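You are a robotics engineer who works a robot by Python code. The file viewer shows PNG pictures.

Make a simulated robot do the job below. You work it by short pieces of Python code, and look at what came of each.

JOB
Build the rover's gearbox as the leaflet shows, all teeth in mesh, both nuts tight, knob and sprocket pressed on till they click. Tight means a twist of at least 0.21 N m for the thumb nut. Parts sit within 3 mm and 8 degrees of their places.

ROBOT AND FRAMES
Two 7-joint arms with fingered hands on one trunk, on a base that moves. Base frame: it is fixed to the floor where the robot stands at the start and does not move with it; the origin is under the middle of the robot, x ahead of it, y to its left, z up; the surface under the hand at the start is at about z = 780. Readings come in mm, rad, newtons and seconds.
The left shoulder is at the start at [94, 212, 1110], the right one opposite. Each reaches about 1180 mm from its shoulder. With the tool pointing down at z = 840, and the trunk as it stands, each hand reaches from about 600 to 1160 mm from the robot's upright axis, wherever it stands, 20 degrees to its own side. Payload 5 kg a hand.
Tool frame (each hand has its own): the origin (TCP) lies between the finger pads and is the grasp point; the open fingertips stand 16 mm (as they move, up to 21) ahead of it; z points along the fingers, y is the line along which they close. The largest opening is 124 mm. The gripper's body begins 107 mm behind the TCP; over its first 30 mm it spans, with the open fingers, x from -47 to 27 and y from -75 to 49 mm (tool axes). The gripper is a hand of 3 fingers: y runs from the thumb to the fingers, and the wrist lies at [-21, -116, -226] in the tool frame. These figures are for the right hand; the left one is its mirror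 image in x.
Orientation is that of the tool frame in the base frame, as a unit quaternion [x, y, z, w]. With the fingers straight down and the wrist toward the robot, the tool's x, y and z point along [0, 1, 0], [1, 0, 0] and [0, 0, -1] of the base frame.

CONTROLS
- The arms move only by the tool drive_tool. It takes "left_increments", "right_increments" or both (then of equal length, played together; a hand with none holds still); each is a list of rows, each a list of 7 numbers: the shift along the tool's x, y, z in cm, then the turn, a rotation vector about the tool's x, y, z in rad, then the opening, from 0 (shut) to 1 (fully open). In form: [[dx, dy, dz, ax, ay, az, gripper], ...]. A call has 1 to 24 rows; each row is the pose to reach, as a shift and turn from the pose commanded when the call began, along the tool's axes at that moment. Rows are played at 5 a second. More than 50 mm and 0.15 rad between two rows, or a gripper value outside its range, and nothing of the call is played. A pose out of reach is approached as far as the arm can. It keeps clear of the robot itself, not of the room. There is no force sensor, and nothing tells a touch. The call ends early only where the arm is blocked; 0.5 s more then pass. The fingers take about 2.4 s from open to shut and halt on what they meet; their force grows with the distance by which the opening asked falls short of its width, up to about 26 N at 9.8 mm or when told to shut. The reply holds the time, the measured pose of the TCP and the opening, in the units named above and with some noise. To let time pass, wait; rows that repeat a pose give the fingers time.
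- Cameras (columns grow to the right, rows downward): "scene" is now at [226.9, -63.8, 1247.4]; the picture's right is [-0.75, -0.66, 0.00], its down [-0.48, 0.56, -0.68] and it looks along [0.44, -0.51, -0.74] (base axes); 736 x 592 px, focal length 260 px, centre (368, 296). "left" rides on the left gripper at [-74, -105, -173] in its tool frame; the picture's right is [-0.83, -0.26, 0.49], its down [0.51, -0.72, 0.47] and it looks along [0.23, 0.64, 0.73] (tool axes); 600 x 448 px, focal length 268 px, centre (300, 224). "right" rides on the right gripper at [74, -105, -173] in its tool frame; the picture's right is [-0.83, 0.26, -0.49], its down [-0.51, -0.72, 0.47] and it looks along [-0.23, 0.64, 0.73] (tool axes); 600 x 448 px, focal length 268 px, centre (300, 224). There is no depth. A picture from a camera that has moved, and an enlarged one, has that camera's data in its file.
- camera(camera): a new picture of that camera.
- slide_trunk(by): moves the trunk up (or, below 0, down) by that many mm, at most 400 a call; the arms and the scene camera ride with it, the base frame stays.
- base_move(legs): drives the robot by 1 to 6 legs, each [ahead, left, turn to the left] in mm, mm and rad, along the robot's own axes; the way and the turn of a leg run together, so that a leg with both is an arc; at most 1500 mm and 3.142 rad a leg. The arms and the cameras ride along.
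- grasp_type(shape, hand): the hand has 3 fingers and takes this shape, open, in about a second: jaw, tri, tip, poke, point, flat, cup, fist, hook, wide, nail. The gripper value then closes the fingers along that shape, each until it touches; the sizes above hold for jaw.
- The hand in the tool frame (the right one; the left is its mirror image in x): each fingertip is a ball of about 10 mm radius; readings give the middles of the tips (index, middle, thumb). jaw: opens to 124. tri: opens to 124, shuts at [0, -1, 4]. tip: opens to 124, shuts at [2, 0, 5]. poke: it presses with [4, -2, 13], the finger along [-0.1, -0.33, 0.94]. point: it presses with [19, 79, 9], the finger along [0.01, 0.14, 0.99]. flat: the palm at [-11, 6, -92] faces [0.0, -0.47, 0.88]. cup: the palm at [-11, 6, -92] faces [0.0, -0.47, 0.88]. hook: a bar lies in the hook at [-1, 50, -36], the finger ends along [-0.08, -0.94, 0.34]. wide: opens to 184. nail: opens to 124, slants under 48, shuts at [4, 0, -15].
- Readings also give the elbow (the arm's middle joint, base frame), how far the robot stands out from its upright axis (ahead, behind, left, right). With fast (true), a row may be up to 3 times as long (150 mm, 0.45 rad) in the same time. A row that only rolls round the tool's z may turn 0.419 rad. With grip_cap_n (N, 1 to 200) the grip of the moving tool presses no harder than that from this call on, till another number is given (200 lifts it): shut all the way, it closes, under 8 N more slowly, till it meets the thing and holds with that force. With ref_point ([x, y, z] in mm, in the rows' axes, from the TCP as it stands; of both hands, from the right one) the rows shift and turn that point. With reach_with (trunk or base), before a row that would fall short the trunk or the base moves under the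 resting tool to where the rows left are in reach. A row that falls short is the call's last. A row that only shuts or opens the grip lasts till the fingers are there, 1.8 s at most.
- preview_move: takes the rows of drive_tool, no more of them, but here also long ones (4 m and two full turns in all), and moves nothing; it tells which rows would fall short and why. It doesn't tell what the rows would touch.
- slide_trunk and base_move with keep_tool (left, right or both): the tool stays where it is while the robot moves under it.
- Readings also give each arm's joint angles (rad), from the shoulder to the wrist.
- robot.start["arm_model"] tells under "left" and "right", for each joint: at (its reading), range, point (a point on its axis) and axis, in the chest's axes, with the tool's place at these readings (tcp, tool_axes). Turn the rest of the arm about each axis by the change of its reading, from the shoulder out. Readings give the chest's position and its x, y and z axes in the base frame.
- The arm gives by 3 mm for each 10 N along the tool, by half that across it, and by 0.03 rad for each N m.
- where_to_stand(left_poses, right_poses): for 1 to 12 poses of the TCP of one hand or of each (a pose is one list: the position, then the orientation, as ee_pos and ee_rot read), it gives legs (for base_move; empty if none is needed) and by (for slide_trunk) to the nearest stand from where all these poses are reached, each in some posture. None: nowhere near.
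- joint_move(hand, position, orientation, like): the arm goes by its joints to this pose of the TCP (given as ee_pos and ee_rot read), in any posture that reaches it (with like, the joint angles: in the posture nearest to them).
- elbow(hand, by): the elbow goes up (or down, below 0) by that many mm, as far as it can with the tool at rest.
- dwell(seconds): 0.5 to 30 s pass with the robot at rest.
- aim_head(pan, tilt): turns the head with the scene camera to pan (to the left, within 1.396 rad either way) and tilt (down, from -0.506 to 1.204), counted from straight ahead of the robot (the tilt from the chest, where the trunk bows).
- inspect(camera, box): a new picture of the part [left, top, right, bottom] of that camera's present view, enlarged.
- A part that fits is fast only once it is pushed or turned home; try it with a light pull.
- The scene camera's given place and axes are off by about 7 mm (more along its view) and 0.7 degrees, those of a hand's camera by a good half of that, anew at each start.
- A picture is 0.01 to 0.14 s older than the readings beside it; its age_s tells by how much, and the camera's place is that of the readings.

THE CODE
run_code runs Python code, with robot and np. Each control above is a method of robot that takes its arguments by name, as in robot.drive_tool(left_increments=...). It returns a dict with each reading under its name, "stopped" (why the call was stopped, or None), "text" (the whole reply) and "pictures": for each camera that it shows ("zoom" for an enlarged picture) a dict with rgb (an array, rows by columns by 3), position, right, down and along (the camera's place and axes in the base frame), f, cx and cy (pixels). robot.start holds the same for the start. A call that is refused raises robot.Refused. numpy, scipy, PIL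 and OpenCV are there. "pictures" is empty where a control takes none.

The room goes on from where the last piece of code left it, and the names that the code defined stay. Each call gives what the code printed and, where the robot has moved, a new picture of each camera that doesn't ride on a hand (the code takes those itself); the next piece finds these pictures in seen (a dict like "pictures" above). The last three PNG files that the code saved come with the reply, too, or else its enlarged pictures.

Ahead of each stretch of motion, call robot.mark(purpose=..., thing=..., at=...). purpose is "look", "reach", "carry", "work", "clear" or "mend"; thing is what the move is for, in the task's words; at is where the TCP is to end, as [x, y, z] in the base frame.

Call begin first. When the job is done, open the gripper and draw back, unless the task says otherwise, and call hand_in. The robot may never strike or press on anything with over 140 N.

Request:
begin()

```text
The code runs in /workdir/runs/start0.
time_s: 0.0
left_ee_pos: [792.8, -128.4, 1019.1]
left_ee_rot: [0.707, 0.707, 0.0, 0.0]
left_opening: 123.5
left_shape: jaw
left_fingertips: [[-9.6, 71.2, 4.0], [16.1, 72.3, 5.0], [-0.4, -71.7, 2.2]]
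left_joint angles: [1.916, 0.138, -0.942, 1.651, 0.635, -1.913, 1.033]
left_elbow: [560.9, 249.4, 1007.9]
right_ee_pos: [465.8, -670.8, 1106.0]
right_ee_rot: [0.707, 0.707, -0.001, -0.001]
right_opening: 123.4
right_shape: jaw
right_fingertips: [[8.9, 70.7, 3.4], [-16.1, 72.5, 5.3], [-0.2, -73.0, 2.6]]
right_joint angles: [0.405, 1.227, 1.108, 1.918, 1.431, -1.857, 0.038]
right_elbow: [82.8, -675.9, 977.5]
trunk travel left (down, up): [-300.0, 263.0]
robot x, y, heading: [1.1, 3.8, -0.001]
stands out: [889.0, 294.0, 331.0, 775.0]
chest position: [78.0, -0.1, 1121.0]
chest axes: [[0.8194, 0.0, -0.5732], [0.0, 1.0, 0.0], [0.5732, 0.0, 0.8194]]
head pan, tilt: [-0.853, 0.829]
at 0 s; pictures: scene
```

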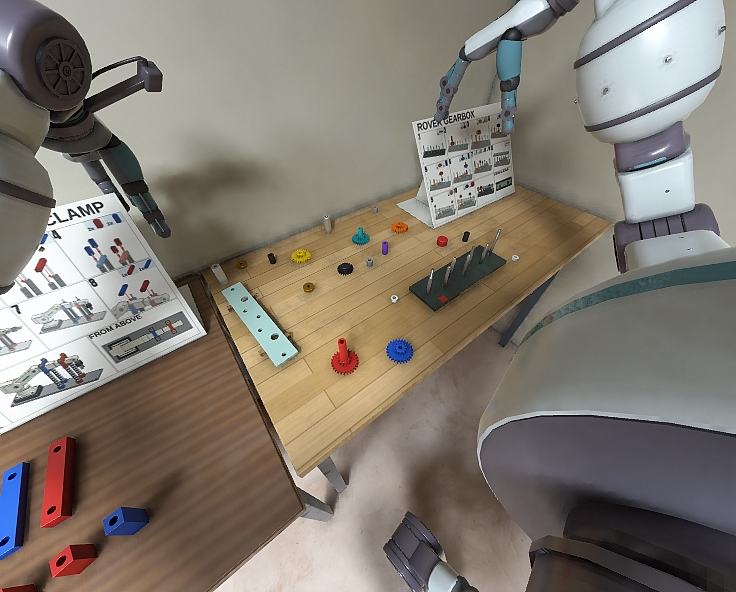

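```python
import numpy as np
from PIL import Image
print(robot.start.keys())
for k,v in robot.start.items():
    if k not in ('pictures','text'): print(k, v)
p=robot.start['pictures']['scene']
print({k:v for k,v in p.items() if k!='rgb'})
r=robot.inspect(camera='scene',box=[405,95,525,235])
print(r['text'])
print({k:v for k,v in r['pictures']['zoom'].items() if k!='rgb'}, r['pictures']['zoom']['rgb'].shape)
r=robot.inspect(camera='scene',box=[200,190,420,390])
r=robot.inspect(camera='scene',box=[370,190,550,330])
```

```text
dict_keys(['stopped', 'text', 'time_s', 'left_ee_pos', 'left_ee_rot', 'left_opening', 'left_shape', 'left_fingertips', 'left_joint angles', 'left_elbow', 'right_ee_pos', 'right_ee_rot', 'right_opening', 'right_shape', 'right_fingertips', 'right_joint angles', 'right_elbow', 'trunk travel left (down, up)', 'robot x, y, heading', 'stands out', 'chest position', 'chest axes', 'head pan, tilt', 'pictures', 'arm_model'])
stopped None
time_s 0.0
left_ee_pos [792.8, -128.4, 1019.1]
left_ee_rot [0.707, 0.707, 0.0, 0.0]
left_opening 123.5
left_shape jaw
left_fingertips [[-9.6, 71.2, 4.0], [16.1, 72.3, 5.0], [-0.4, -71.7, 2.2]]
left_joint angles [1.916, 0.138, -0.942, 1.651, 0.635, -1.913, 1.033]
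left_elbow [560.9, 249.4, 1007.9]
right_ee_pos [465.8, -670.8, 1106.0]
right_ee_rot [0.707, 0.707, -0.001, -0.001]
right_opening 123.4
right_shape jaw
right_fingertips [[8.9, 70.7, 3.4], [-16.1, 72.5, 5.3], [-0.2, -73.0, 2.6]]
right_joint angles [0.405, 1.227, 1.108, 1.918, 1.431, -1.857, 0.038]
right_elbow [82.8, -675.9, 977.5]
trunk travel left (down, up) [-300.0, 263.0]
robot x, y, heading [1.1, 3.8, -0.001]
stands out [889.0, 294.0, 331.0, 775.0]
chest position [78.0, -0.1, 1121.0]
chest axes [[0.8194, 0.0, -0.5732], [0.0, 1.0, 0.0], [0.5732, 0.0, 0.8194]]
head pan, tilt [-0.853, 0.829]
arm_model {'left': {'at': [1.91567, 0.13736, -0.94161, 1.65073, 0.63513, -1.91218, 1.03306], 'range': [[-1.15192, 2.96706], [-0.40143, 2.56563], [-2.56563, 2.56563], [0.03491, 2.51327], [-2.86234, 2.86234], [-2.00713, 2.00713], [-3.00197, 3.00197]], 'point': [[20.0, 127.9, 0.0], [20.0, 211.7, 0.0], [153.8, 231.4, 48.1], [462.6, 248.5, 181.4], [471.8, 136.7, 274.6], [421.1, -106.3, 443.5], [473.4, -106.3, 426.5]], 'axis': [[0.0, -1.0, 0.0], [-0.338, 0.0, 0.9411], [-0.9323, -0.1369, -0.3348], [0.3491, -0.5829, -0.7337], [0.1688, 0.8093, -0.5626], [-0.2658, -0.5123, -0.8167], [-0.9509, 0.0, 0.3095]], 'slides': [False, False, False, False, False, False, False], 'tcp': [645.3, -127.7, 325.1], 'tool_axes': [[0.0, 1.0, 0.0], [0.8195, 0.0, 0.5731], [0.5731, 0.0, -0.8195]]}, 'right': {'at': [0.40439, 1.22732, 1.10916, 1.91742, 1.431, -1.8572, 0.03787], 'range': [[-1.15192, 2.96706], [-0.40143, 2.56563], [-2.56563, 2.56563], [0.03491, 2.51327], [-2.86234, 2.86234], [-2.00713, 2.00713], [-3.00197, 3.00197]], 'point': [[20.0, -128.0, 0.0], [20.0, -211.7, 0.0], [39.0, -346.9, -44.4], [86.2, -673.0, -114.0], [95.6, -703.4, 28.3], [104.1, -692.5, 328.2], [156.3, -692.5, 311.2]], 'axis': [[0.0, -1.0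, 0.0], [-0.9193, 0.0, -0.3935], [0.1325, -0.9416, -0.3096], [-0.9881, -0.15, 0.0333], [0.0282, 0.0362, 0.9989], [0.0119, -0.9993, 0.0359], [0.9509, 0.0002, -0.3096]], 'slides': [False, False, False, False, False, False, False], 'tcp': [328.2, -671.1, 209.8], 'tool_axes': [[-0.0001, 1.0, 0.0002], [0.8195, 0.0, 0.573], [0.573, 0.0002, -0.8195]]}}
{'position': array([ 226.9,  -63.8, 1247.4]), 'right': array([-0.754 , -0.6568,  0.    ]), 'down': array([-0.4845,  0.5561, -0.6753]), 'along': array([ 0.4435, -0.5092, -0.7376]), 'f': 260.3, 'cx': 368.0, 'cy': 296.0, 'age_s': 0.026}
4.23 times; it has an f, cx and cy of its own
{'position': array([ 226.9,  -63.8, 1247.4]), 'right': array([-0.754 , -0.6568,  0.    ]), 'down': array([-0.4845,  0.5561, -0.6753]), 'along': array([ 0.4435, -0.5092, -0.7376]), 'f': 1100.9, 'cx': -42.2, 'cy': 849.9, 'age_s': 0.026} (592, 736, 3)
at 0 s; pictures: 002_zoom.png, 003_zoom.png, 004_zoom.png
```

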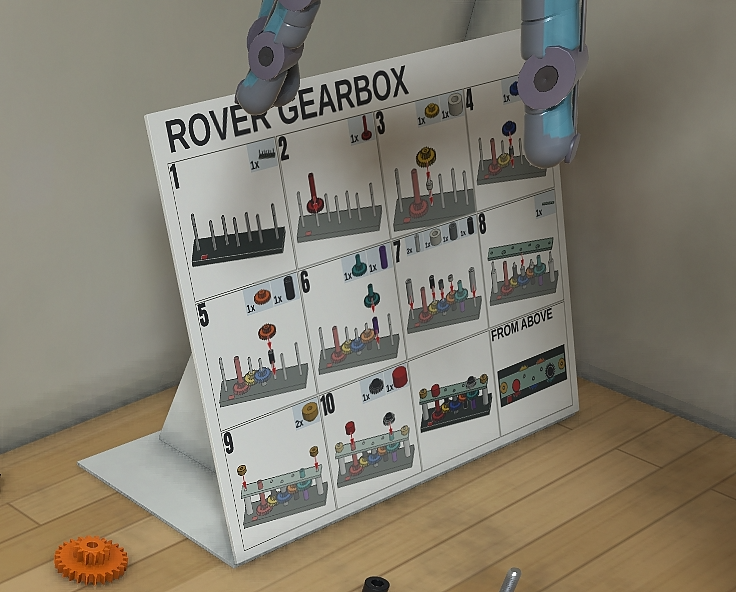

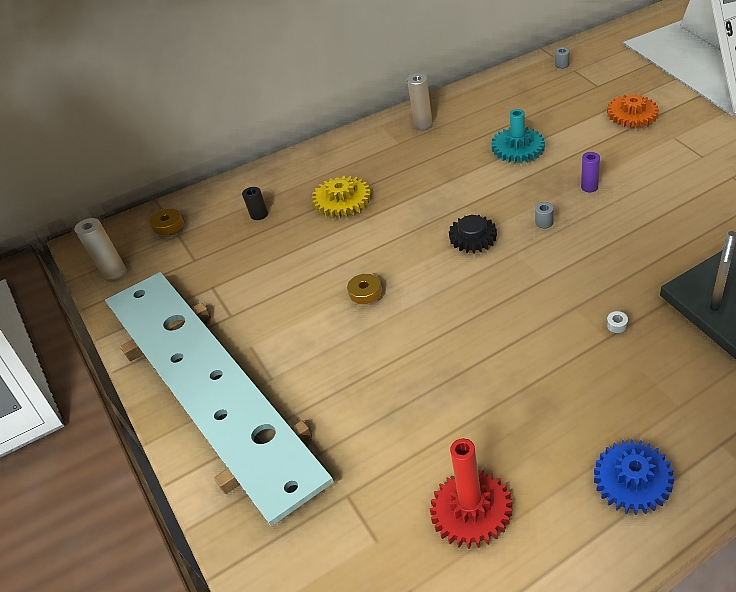

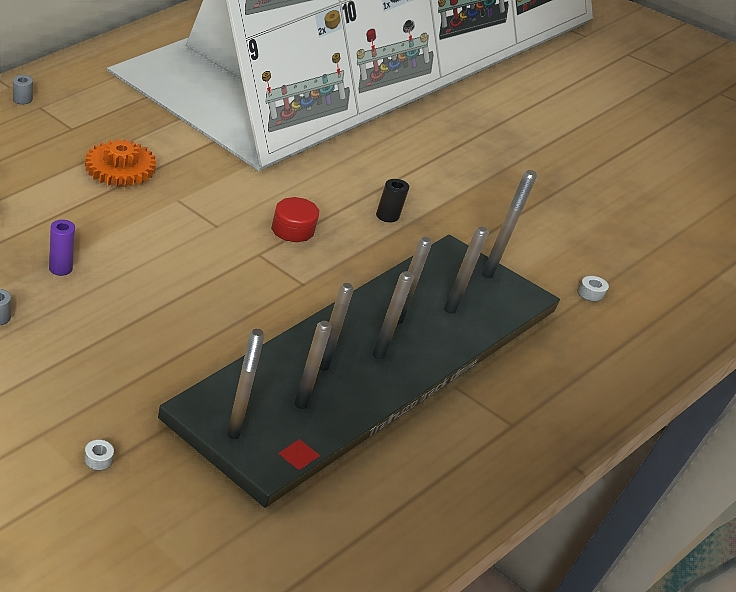

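```python
def zoom(cam,box):
    return robot.inspect(camera=cam,box=box)['pictures']['zoom']
def up(p,name,k=2):
    im=Image.fromarray(p['rgb']); im=im.resize((im.width*k,im.height*k),Image.LANCZOS); im.save(name)
p=zoom('scene',[415,115,475,175]); up(p,'a.png')
p=zoom('scene',[460,105,520,165]); up(p,'b.png')
p=zoom('scene',[420,165,520,230]); up(p,'c.png')
```

```text
at 0 s; pictures: a.png, b.png, c.png
```

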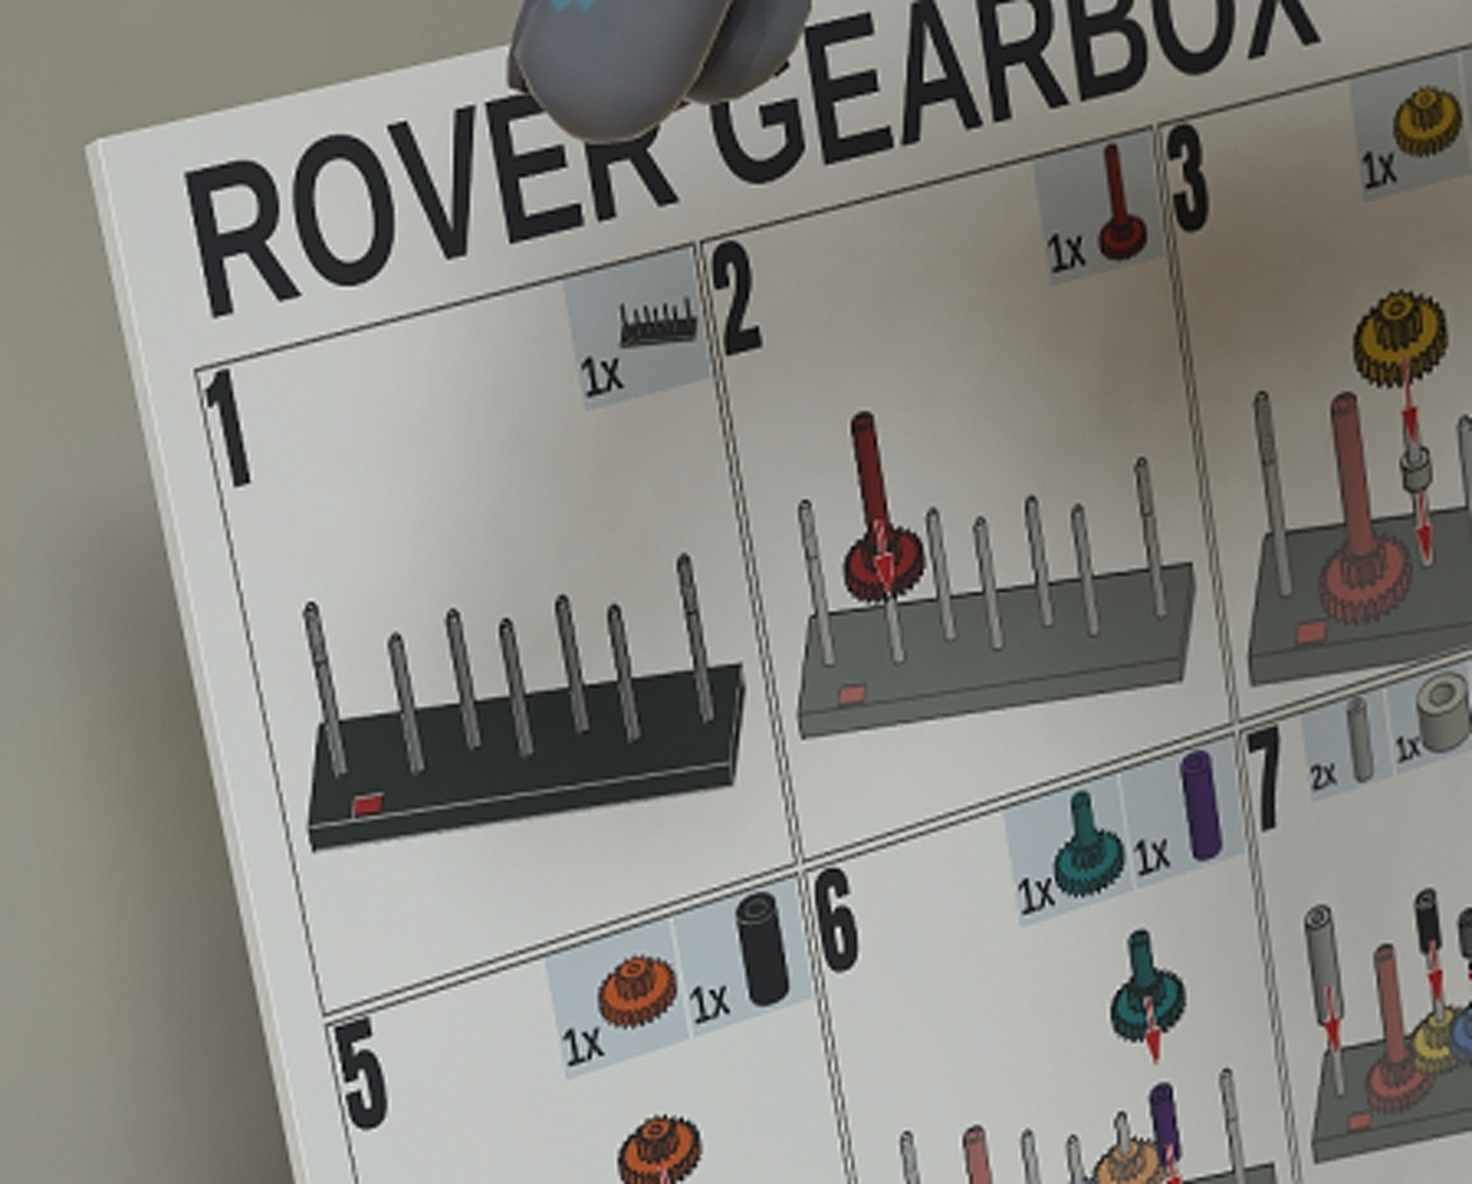

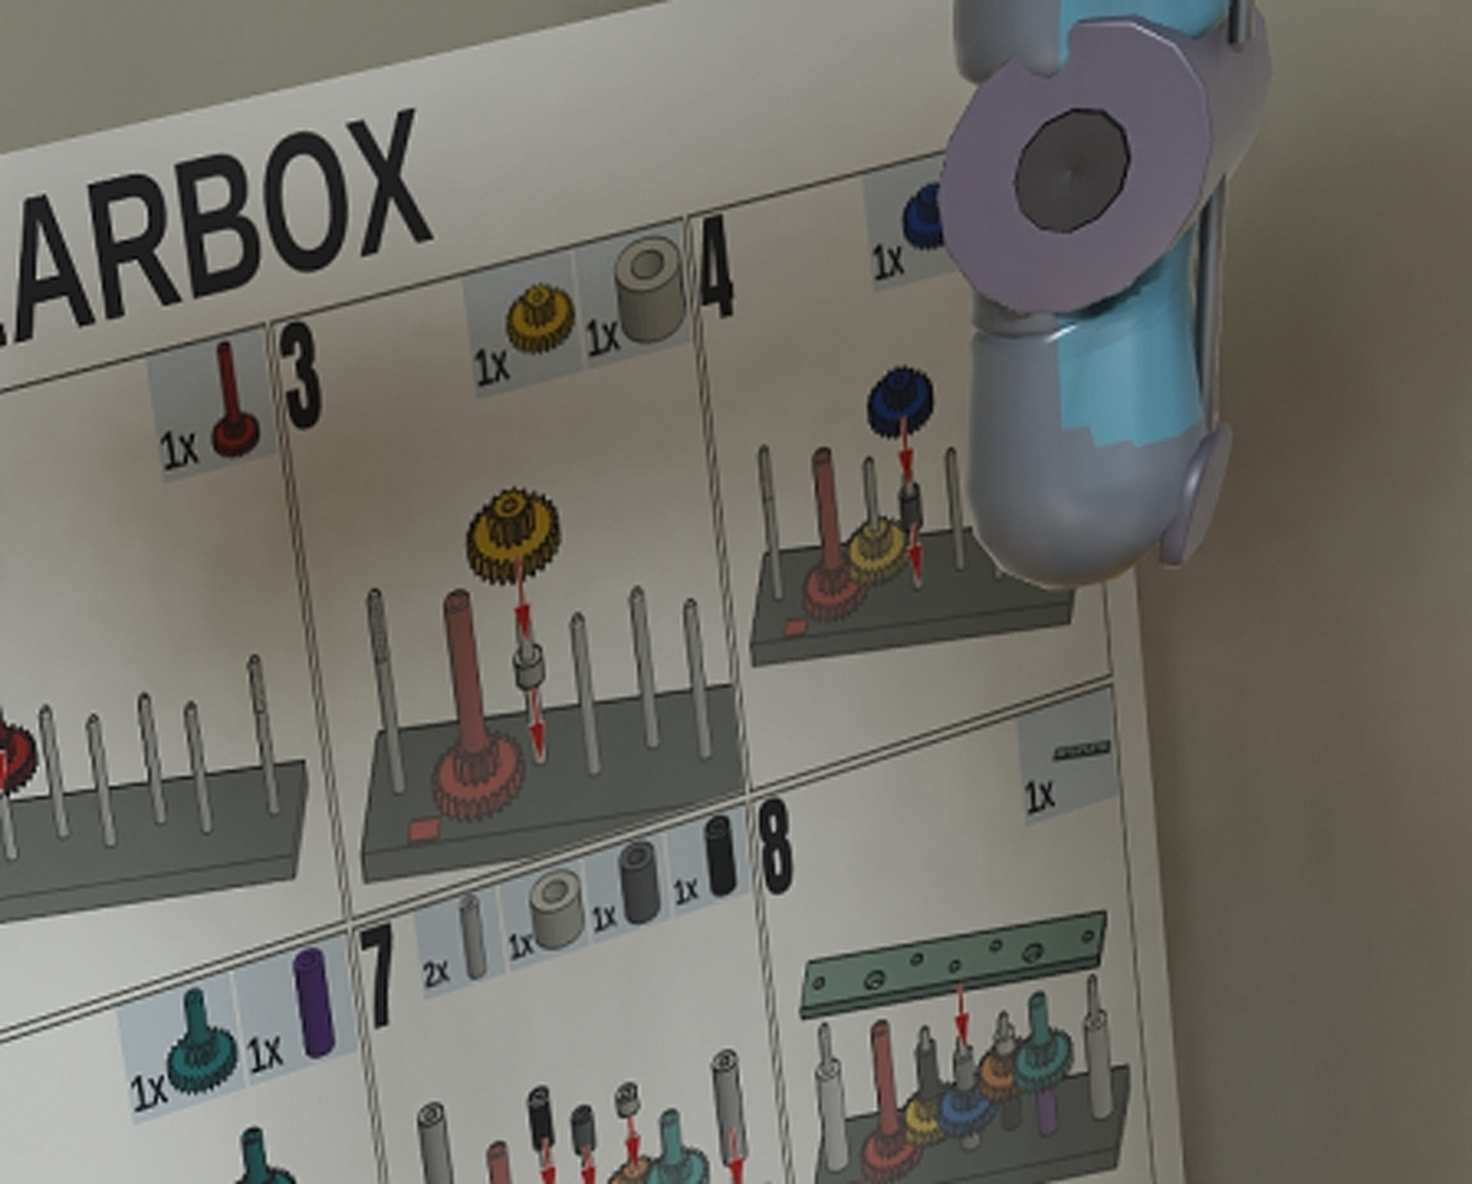

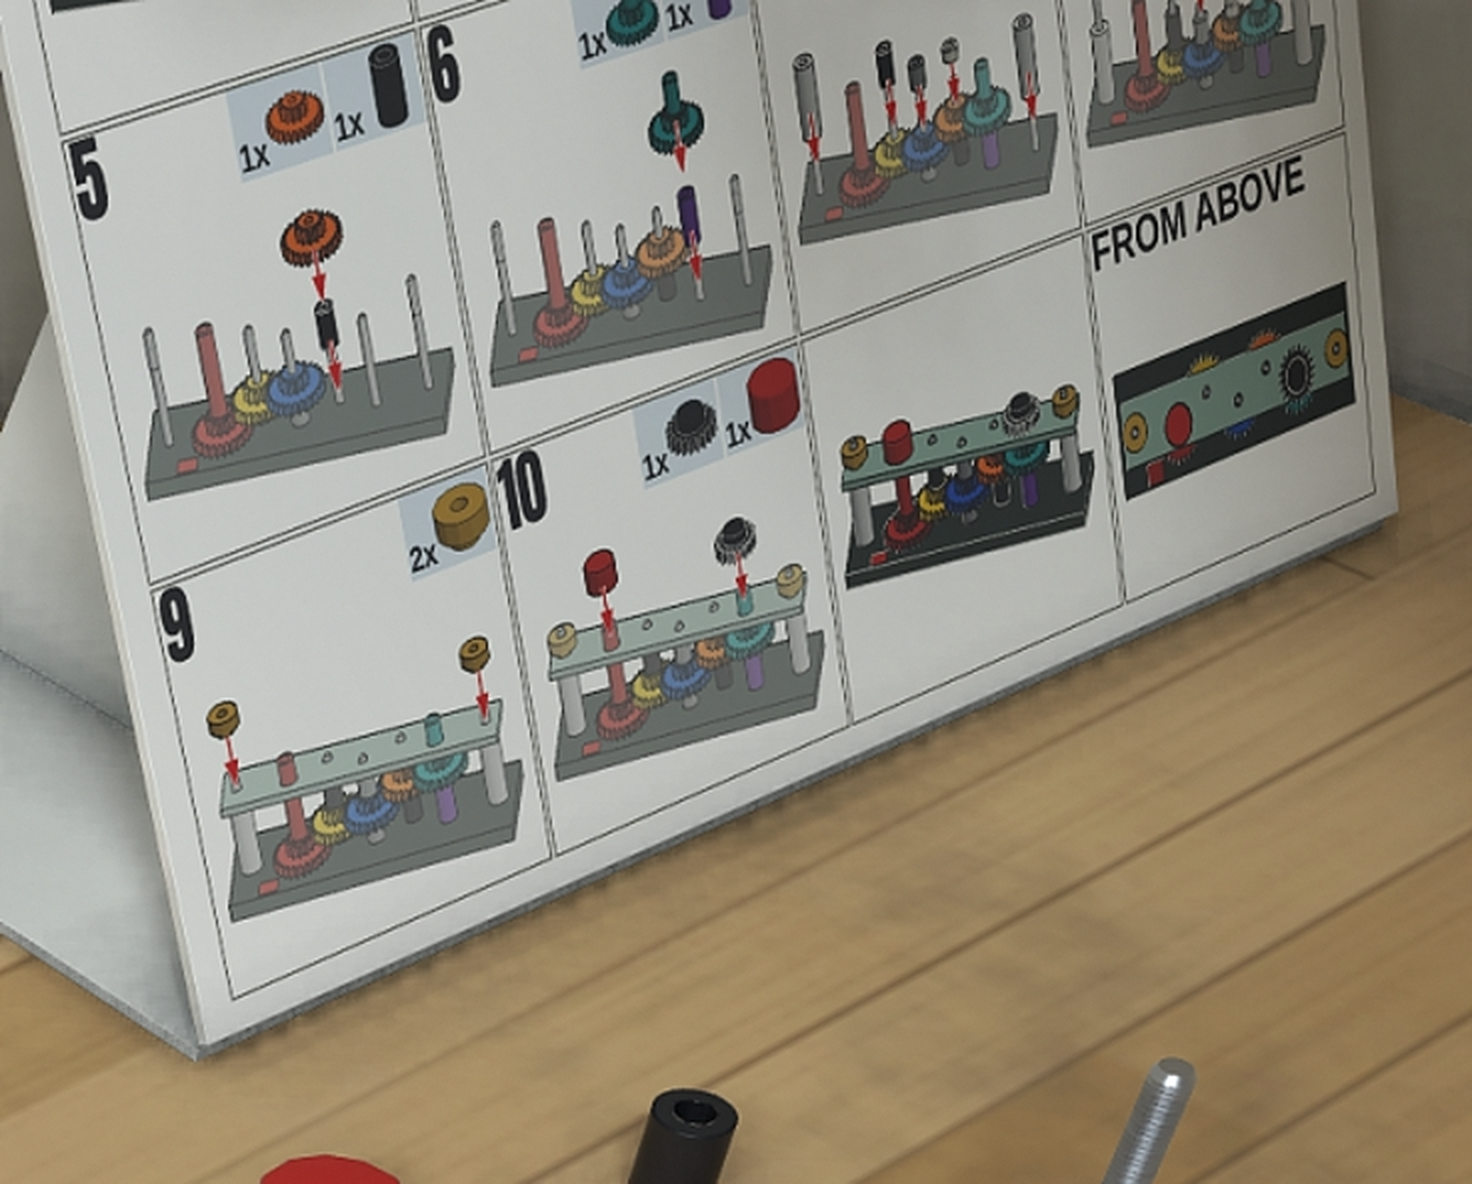

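```python
def ray(p,u,v):
    d=np.array(p['along'])+np.array(p['right'])*(u-p['cx'])/p['f']+np.array(p['down'])*(v-p['cy'])/p['f']
    return np.array(p['position'],float), d/np.linalg.norm(d)
def onz(p,u,v,z):
    o,d=ray(p,u,v); return o+d*(z-o[2])/d[2]
def proj(p,X):
    d=np.array(X,float)-np.array(p['position']); a=d@np.array(p['along'])
    return np.array([p['cx']+p['f']*(d@np.array(p['right']))/a, p['cy']+p['f']*(d@np.array(p['down']))/a])
S0=robot.start['pictures']['scene']
pts=dict(tableNL=(301,476),tableNR=(616,222),tableFL=(202,268),red=(345,362),blue=(400,351),w1=(394,299),w2=(515,258),nut1=(308,287),nut2=(242,264),sprocket=(345,269),grey1=(369,264),purple=(385,252),teal=(360,238),orange=(399,228),grey2=(375,211),post1=(327,231),post2=(223,281),black1=(273,262),black2=(465,238),yellow=(301,256),knob=(442,242),baseNL=(434,311),baseNR=(506,263),baseFL=(409,291),leafL=(437,229),leafR=(515,194),pl1=(221,291),pl2=(240,281),pl3=(298,353),pl4=(277,367))
for k,(u,v) in pts.items(): print(k,onz(S0,u,v,780).round(0))
L0=robot.camera(camera='left')['pictures']['left']; R0=robot.camera(camera='right')['pictures']['right']
up(L0,'a.png'); up(R0,'b.png')
for p in (L0,R0): print({k:v for k,v in p.items() if k!='rgb'})
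```

```text
tableNL [344. -47. 780.]
tableNR [  109. -1171.   780.]
tableFL [ 913. -169.  780.]
red [ 426. -223.  780.]
blue [ 359. -315.  780.]
w1 [ 454. -420.  780.]
w2 [ 292. -767.  780.]
nut1 [ 642. -311.  780.]
nut2 [ 847. -249.  780.]
sprocket [ 619. -420.  780.]
grey1 [ 584. -478.  780.]
purple [ 584. -548.  780.]
teal [ 684. -552.  780.]
orange [ 627. -674.  780.]
grey2 [ 752. -704.  780.]
post1 [ 788. -511.  780.]
post2 [ 823. -181.  780.]
black1 [ 790. -310.  780.]
black2 [ 442. -763.  780.]
yellow [ 752. -378.  780.]
knob [ 485. -698.  780.]
baseNL [ 362. -451.  780.]
baseNR [ 302. -729.  780.]
baseFL [ 442. -466.  780.]
leafL [ 532. -749.  780.]
leafR [  432. -1149.   780.]
pl1 [ 794. -160.  780.]
pl2 [ 790. -210.  780.]
pl3 [ 512. -175.  780.]
pl4 [ 518. -129.  780.]
{'position': array([ 688.1, -200.9, 1190.8]), 'right': array([-0.2602, -0.8302, -0.493 ]), 'down': array([-0.7215,  0.5065, -0.4722]), 'along': array([ 0.6417,  0.2329, -0.7308]), 'f': 268.1, 'cx': 300.0, 'cy': 224.0, 'age_s': 0.021}
{'position': array([ 362.7, -597.6, 1277.9]), 'right': array([ 0.2621, -0.8295,  0.4931]), 'down': array([-0.7205, -0.5081, -0.4719]), 'along': array([ 0.6421, -0.2316, -0.7309]), 'f': 268.1, 'cx': 300.0, 'cy': 224.0, 'age_s': 0.042}
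at 0 s; pictures: a.png, b.png
```

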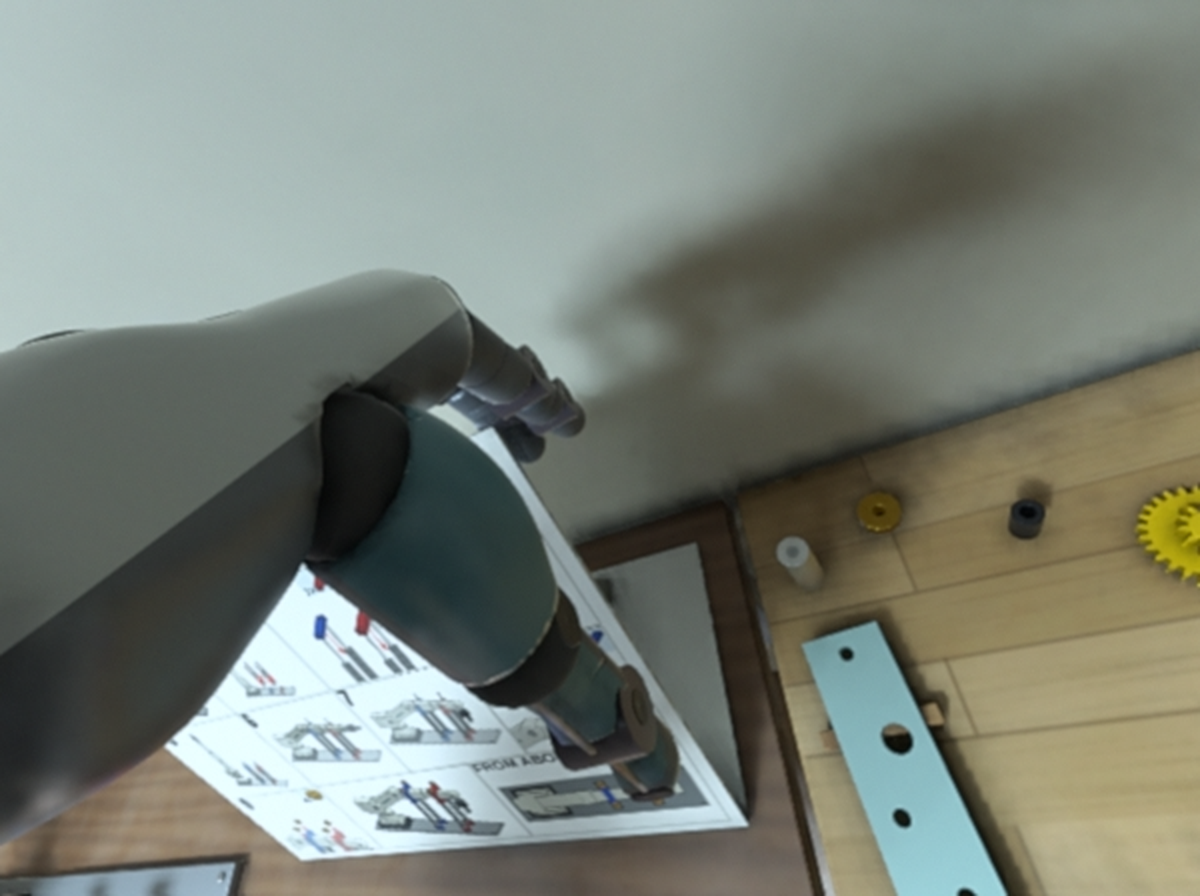

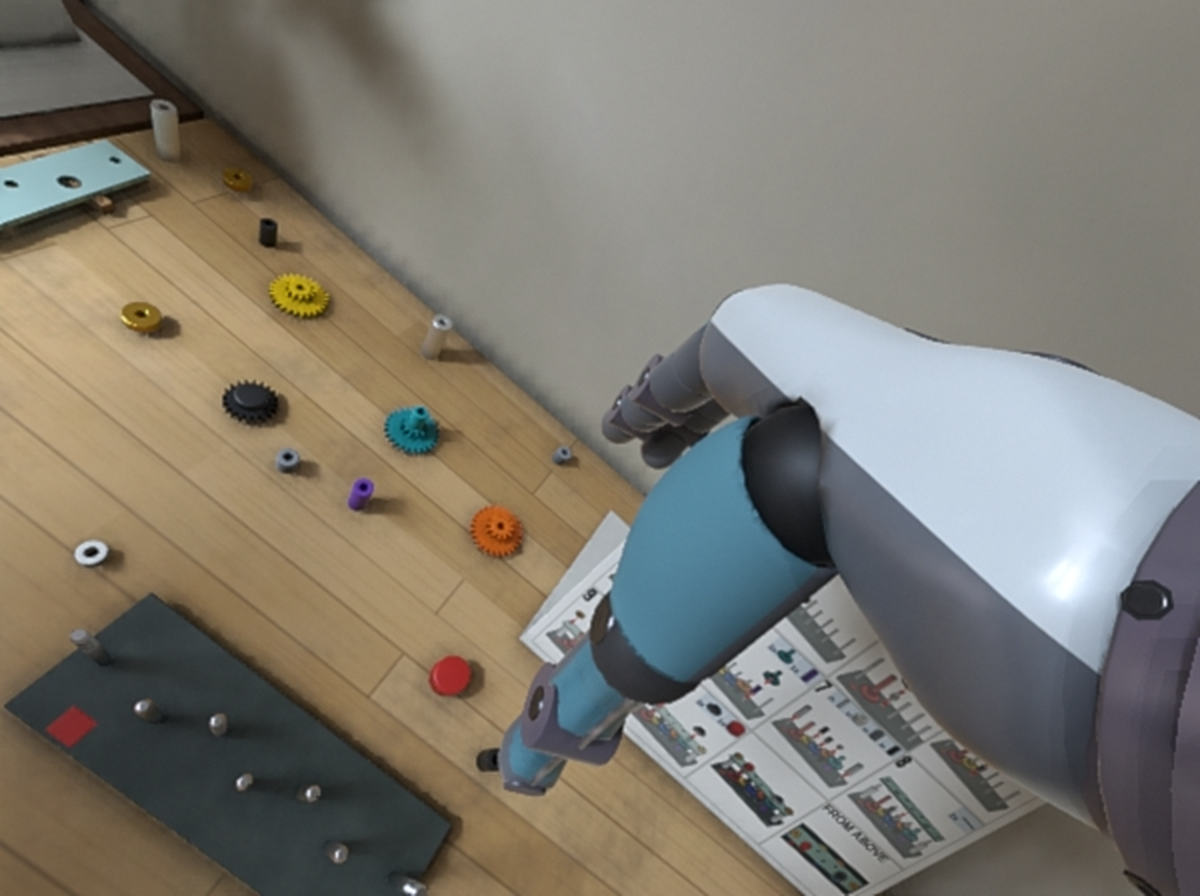

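```python
import time, pickle, cv2, os
print(os.getcwd())
r=robot.camera(camera='right'); print(r.keys()); print(r['text'])
r=robot.inspect(camera='right',box=[0,290,240,448]); print(r.keys())
Z0={}
def zat(cam,p,X,k=6):
    W,H=(736,592) if cam=='scene' else (600,448)
    u,v=proj(p,X); w,h=W/k/2,H/k/2
    u=min(max(u,w),W-w); v=min(max(v,h),H-h)
    return zoom(cam,[float(u-w),float(v-h),float(u+w),float(v+h)])
Z0['s_base']=zoom('scene',[400,218,522,316])
up(Z0['s_base'],'a.png')
Z0['r_base1']=zoom('right',[0,290,130,390]); up(Z0['r_base1'],'b.png')
Z0['r_base2']=zoom('right',[105,350,235,448]); up(Z0['r_base2'],'c.png')
for k in Z0: print(k,Z0[k]['f'],Z0[k]['cx'],Z0[k]['cy'],Z0[k]['position'])
```

```text
/workdir/runs/start0
dict_keys(['stopped', 'text', 'taken', 'pictures'])
taken
dict_keys(['stopped', 'text', '2.50 times; it has an f, cx and cy of its own', 'pictures'])
s_base 1570.6 -193.0 471.0 [ 226.9  -63.8 1247.4]
r_base1 1201.3 1344.0 -295.7 [ 362.7 -597.6 1277.9]
r_base2 1225.8 894.3 -576.0 [ 362.7 -597.6 1277.9]
at 0 s; pictures: a.png, b.png, c.png
```

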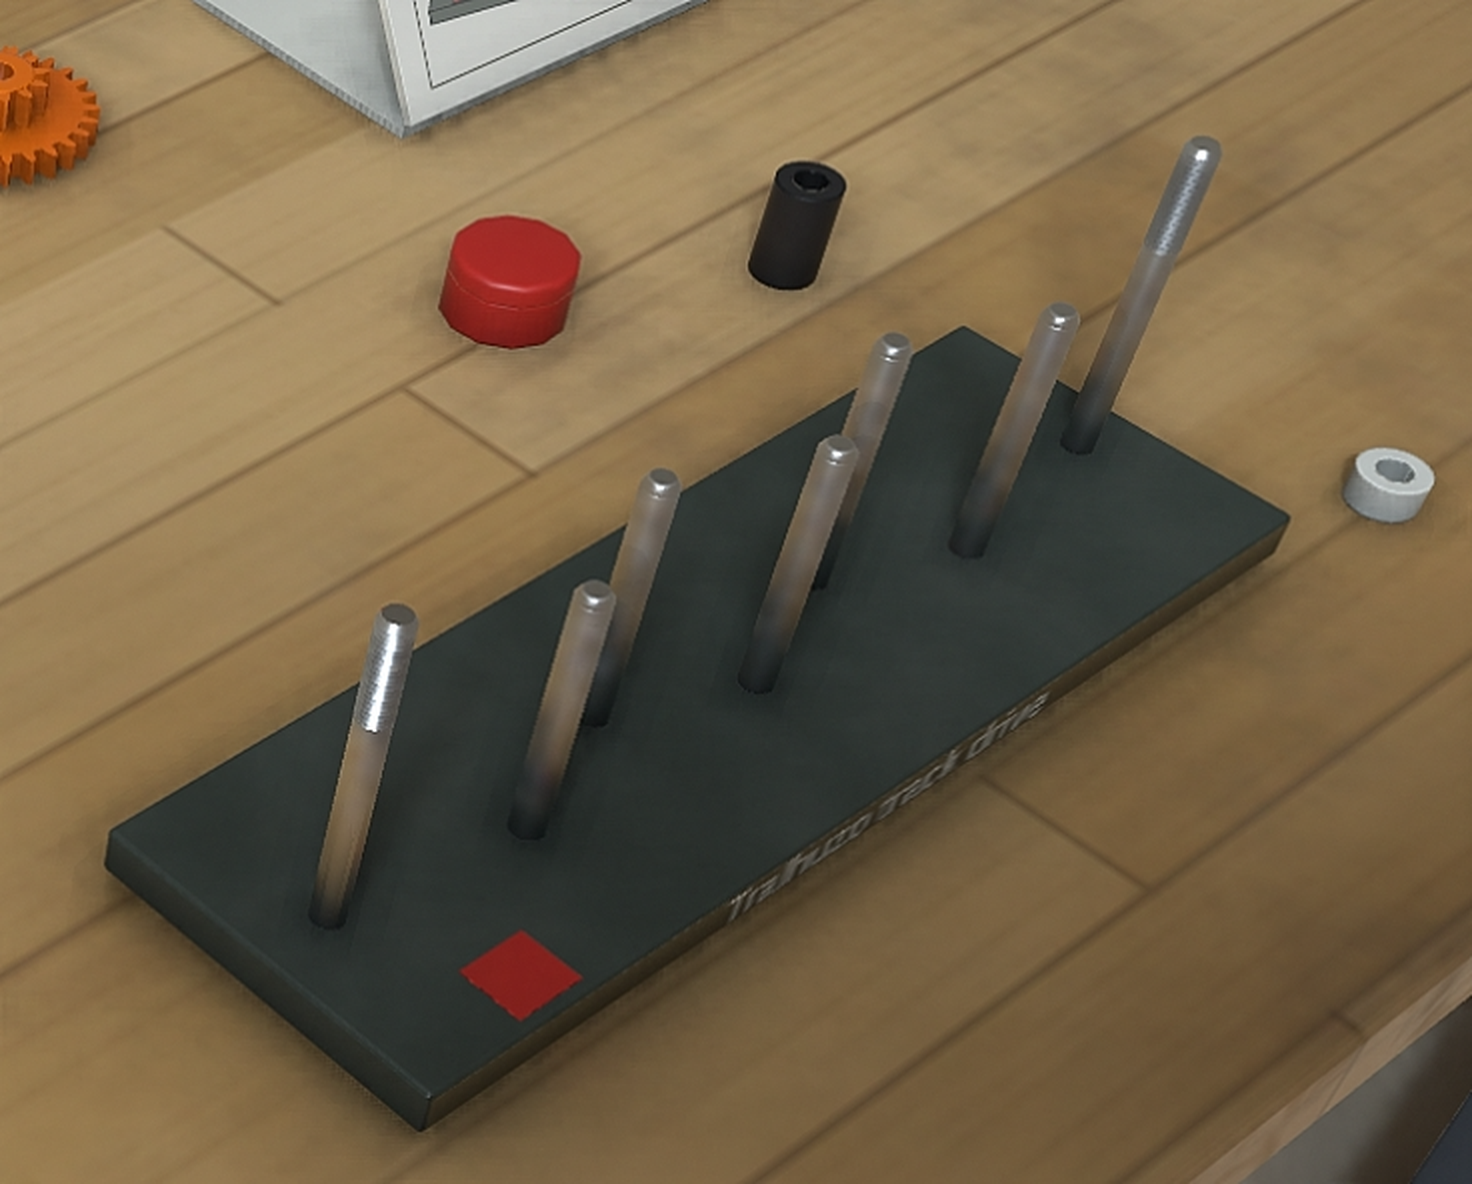

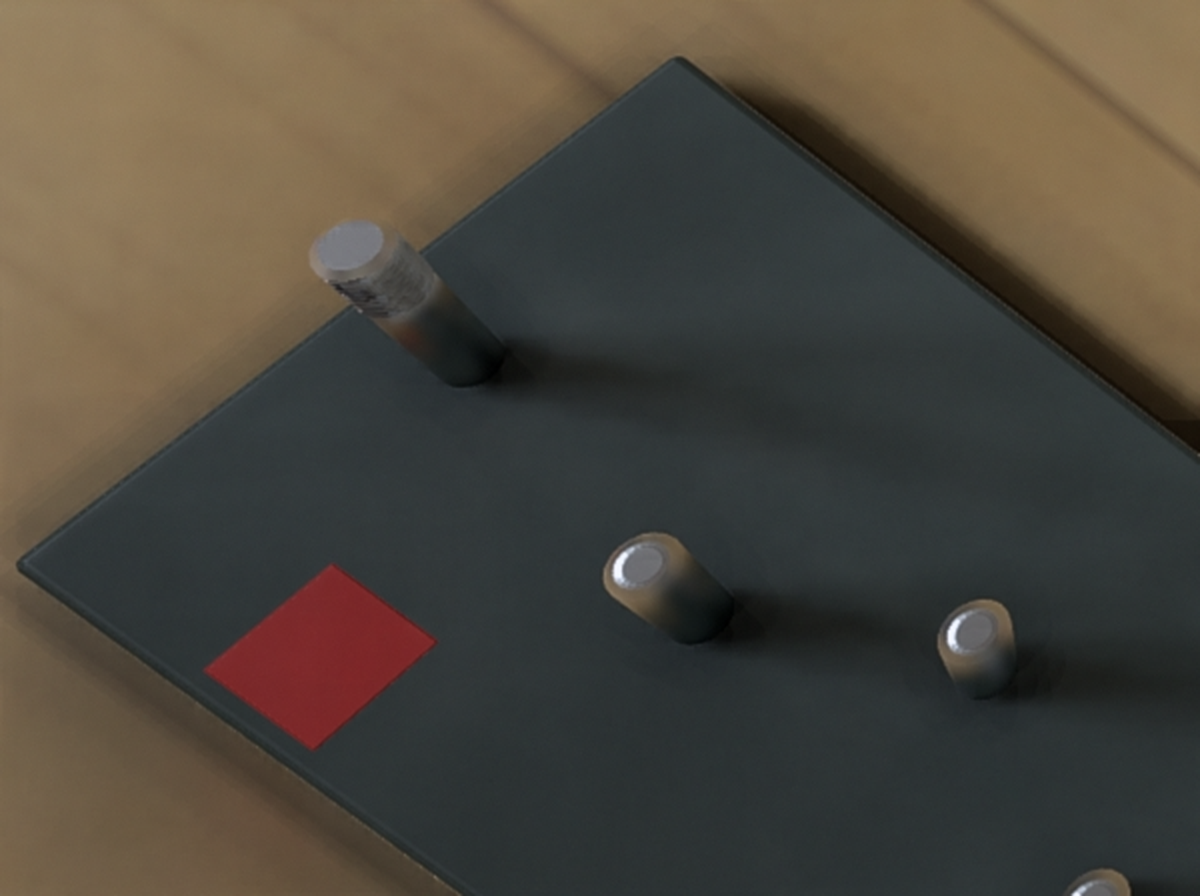

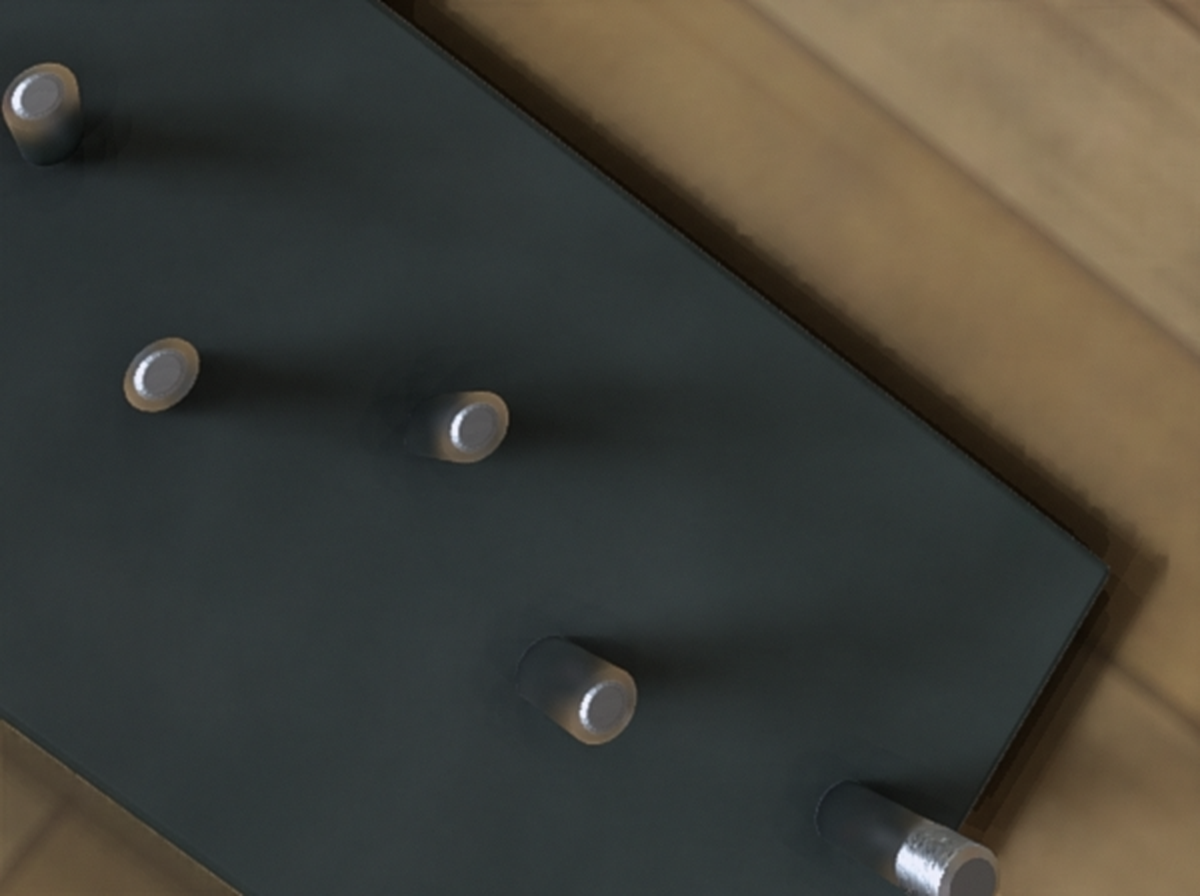

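```python
def tri(obs):
    A=np.zeros((3,3)); b=np.zeros(3); rs=[]
    for p,u,v in obs:
        o,d=ray(p,u,v); M=np.eye(3)-np.outer(d,d); A+=M; b+=M@o; rs.append((o,M))
    X=np.linalg.solve(A,b)
    return X,[round(float(np.linalg.norm(M@(X-o))),2) for o,M in rs]
sb,r1,r2=Z0['s_base'],Z0['r_base1'],Z0['r_base2']
O={'S1':[(sb,397,614),(r1,351,246)],'A1':[(sb,595,589),(r1,642,563)],'A2':[(sb,661,478),(r1,972,631),(r2,37,95)],'A3':[(sb,839,444),(r2,160,374)],'A4':[(sb,894,342),(r2,476,426)],'A5':[(sb,1062,312),(r2,605,706)],'S2':[(sb,1204,144),(r2,973,879)],
 'm1':[(sb,521,930),(r1,438,642)],'m2':[(sb,460,971),(r1,333,563)],'m3':[(sb,521,1021),(r1,203,671)],'m4':[(sb,583,977),(r1,313,750)],
 'cFL':[(sb,111,830),(r1,678,57)],'cNL':[(sb,429,1099),(r1,18,566)],'cFR':[(sb,964,326),(r2,1108,570)]}
P0={}
for k,o in O.items():
    X,e=tri([(p,u/2,v/2) for p,u,v in o]); P0[k]=X; print(k,X.round(1),e)
Z0['s1']=zoom('scene',[205,235,327,333]); up(Z0['s1'],'a.png')
Z0['s2']=zoom('scene',[305,195,427,293]); up(Z0['s2'],'b.png')
Z0['s3']=zoom('scene',[305,285,427,383]); up(Z0['s3'],'c.png')
Z0['s4']=zoom('scene',[205,275,327,373])
```

```text
S1 [ 402.1 -479.3  868.2] [1.15, 1.15]
A1 [ 384.3 -526.7  853. ] [0.91, 0.91]
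A2 [ 390.7 -564.8  852.9] [0.72, 0.35, 0.38]
A3 [ 368.5 -596.7  853.7] [0.32, 0.32]
A4 [ 375.  -635.   853.7] [0.11, 0.11]
A5 [ 353.  -666.6  854.3] [0.01, 0.01]
S2 [ 349.6 -716.6  871.5] [0.14, 0.14]
m1 [ 370.4 -501.   788.7] [1.46, 1.46]
m2 [ 374.2 -483.5  788.6] [1.79, 1.79]
m3 [ 358.5 -479.9  788.5] [1.75, 1.75]
m4 [ 354.8 -497.5  789.1] [1.56, 1.56]
cFL [ 449.2 -472.4  786.7] [1.76, 1.76]
cNL [ 362.2 -452.8  786.7] [1.76, 1.76]
cFR [ 388.5 -743.   791. ] [0.14, 0.14]
at 0 s; pictures: a.png, b.png, c.png
```

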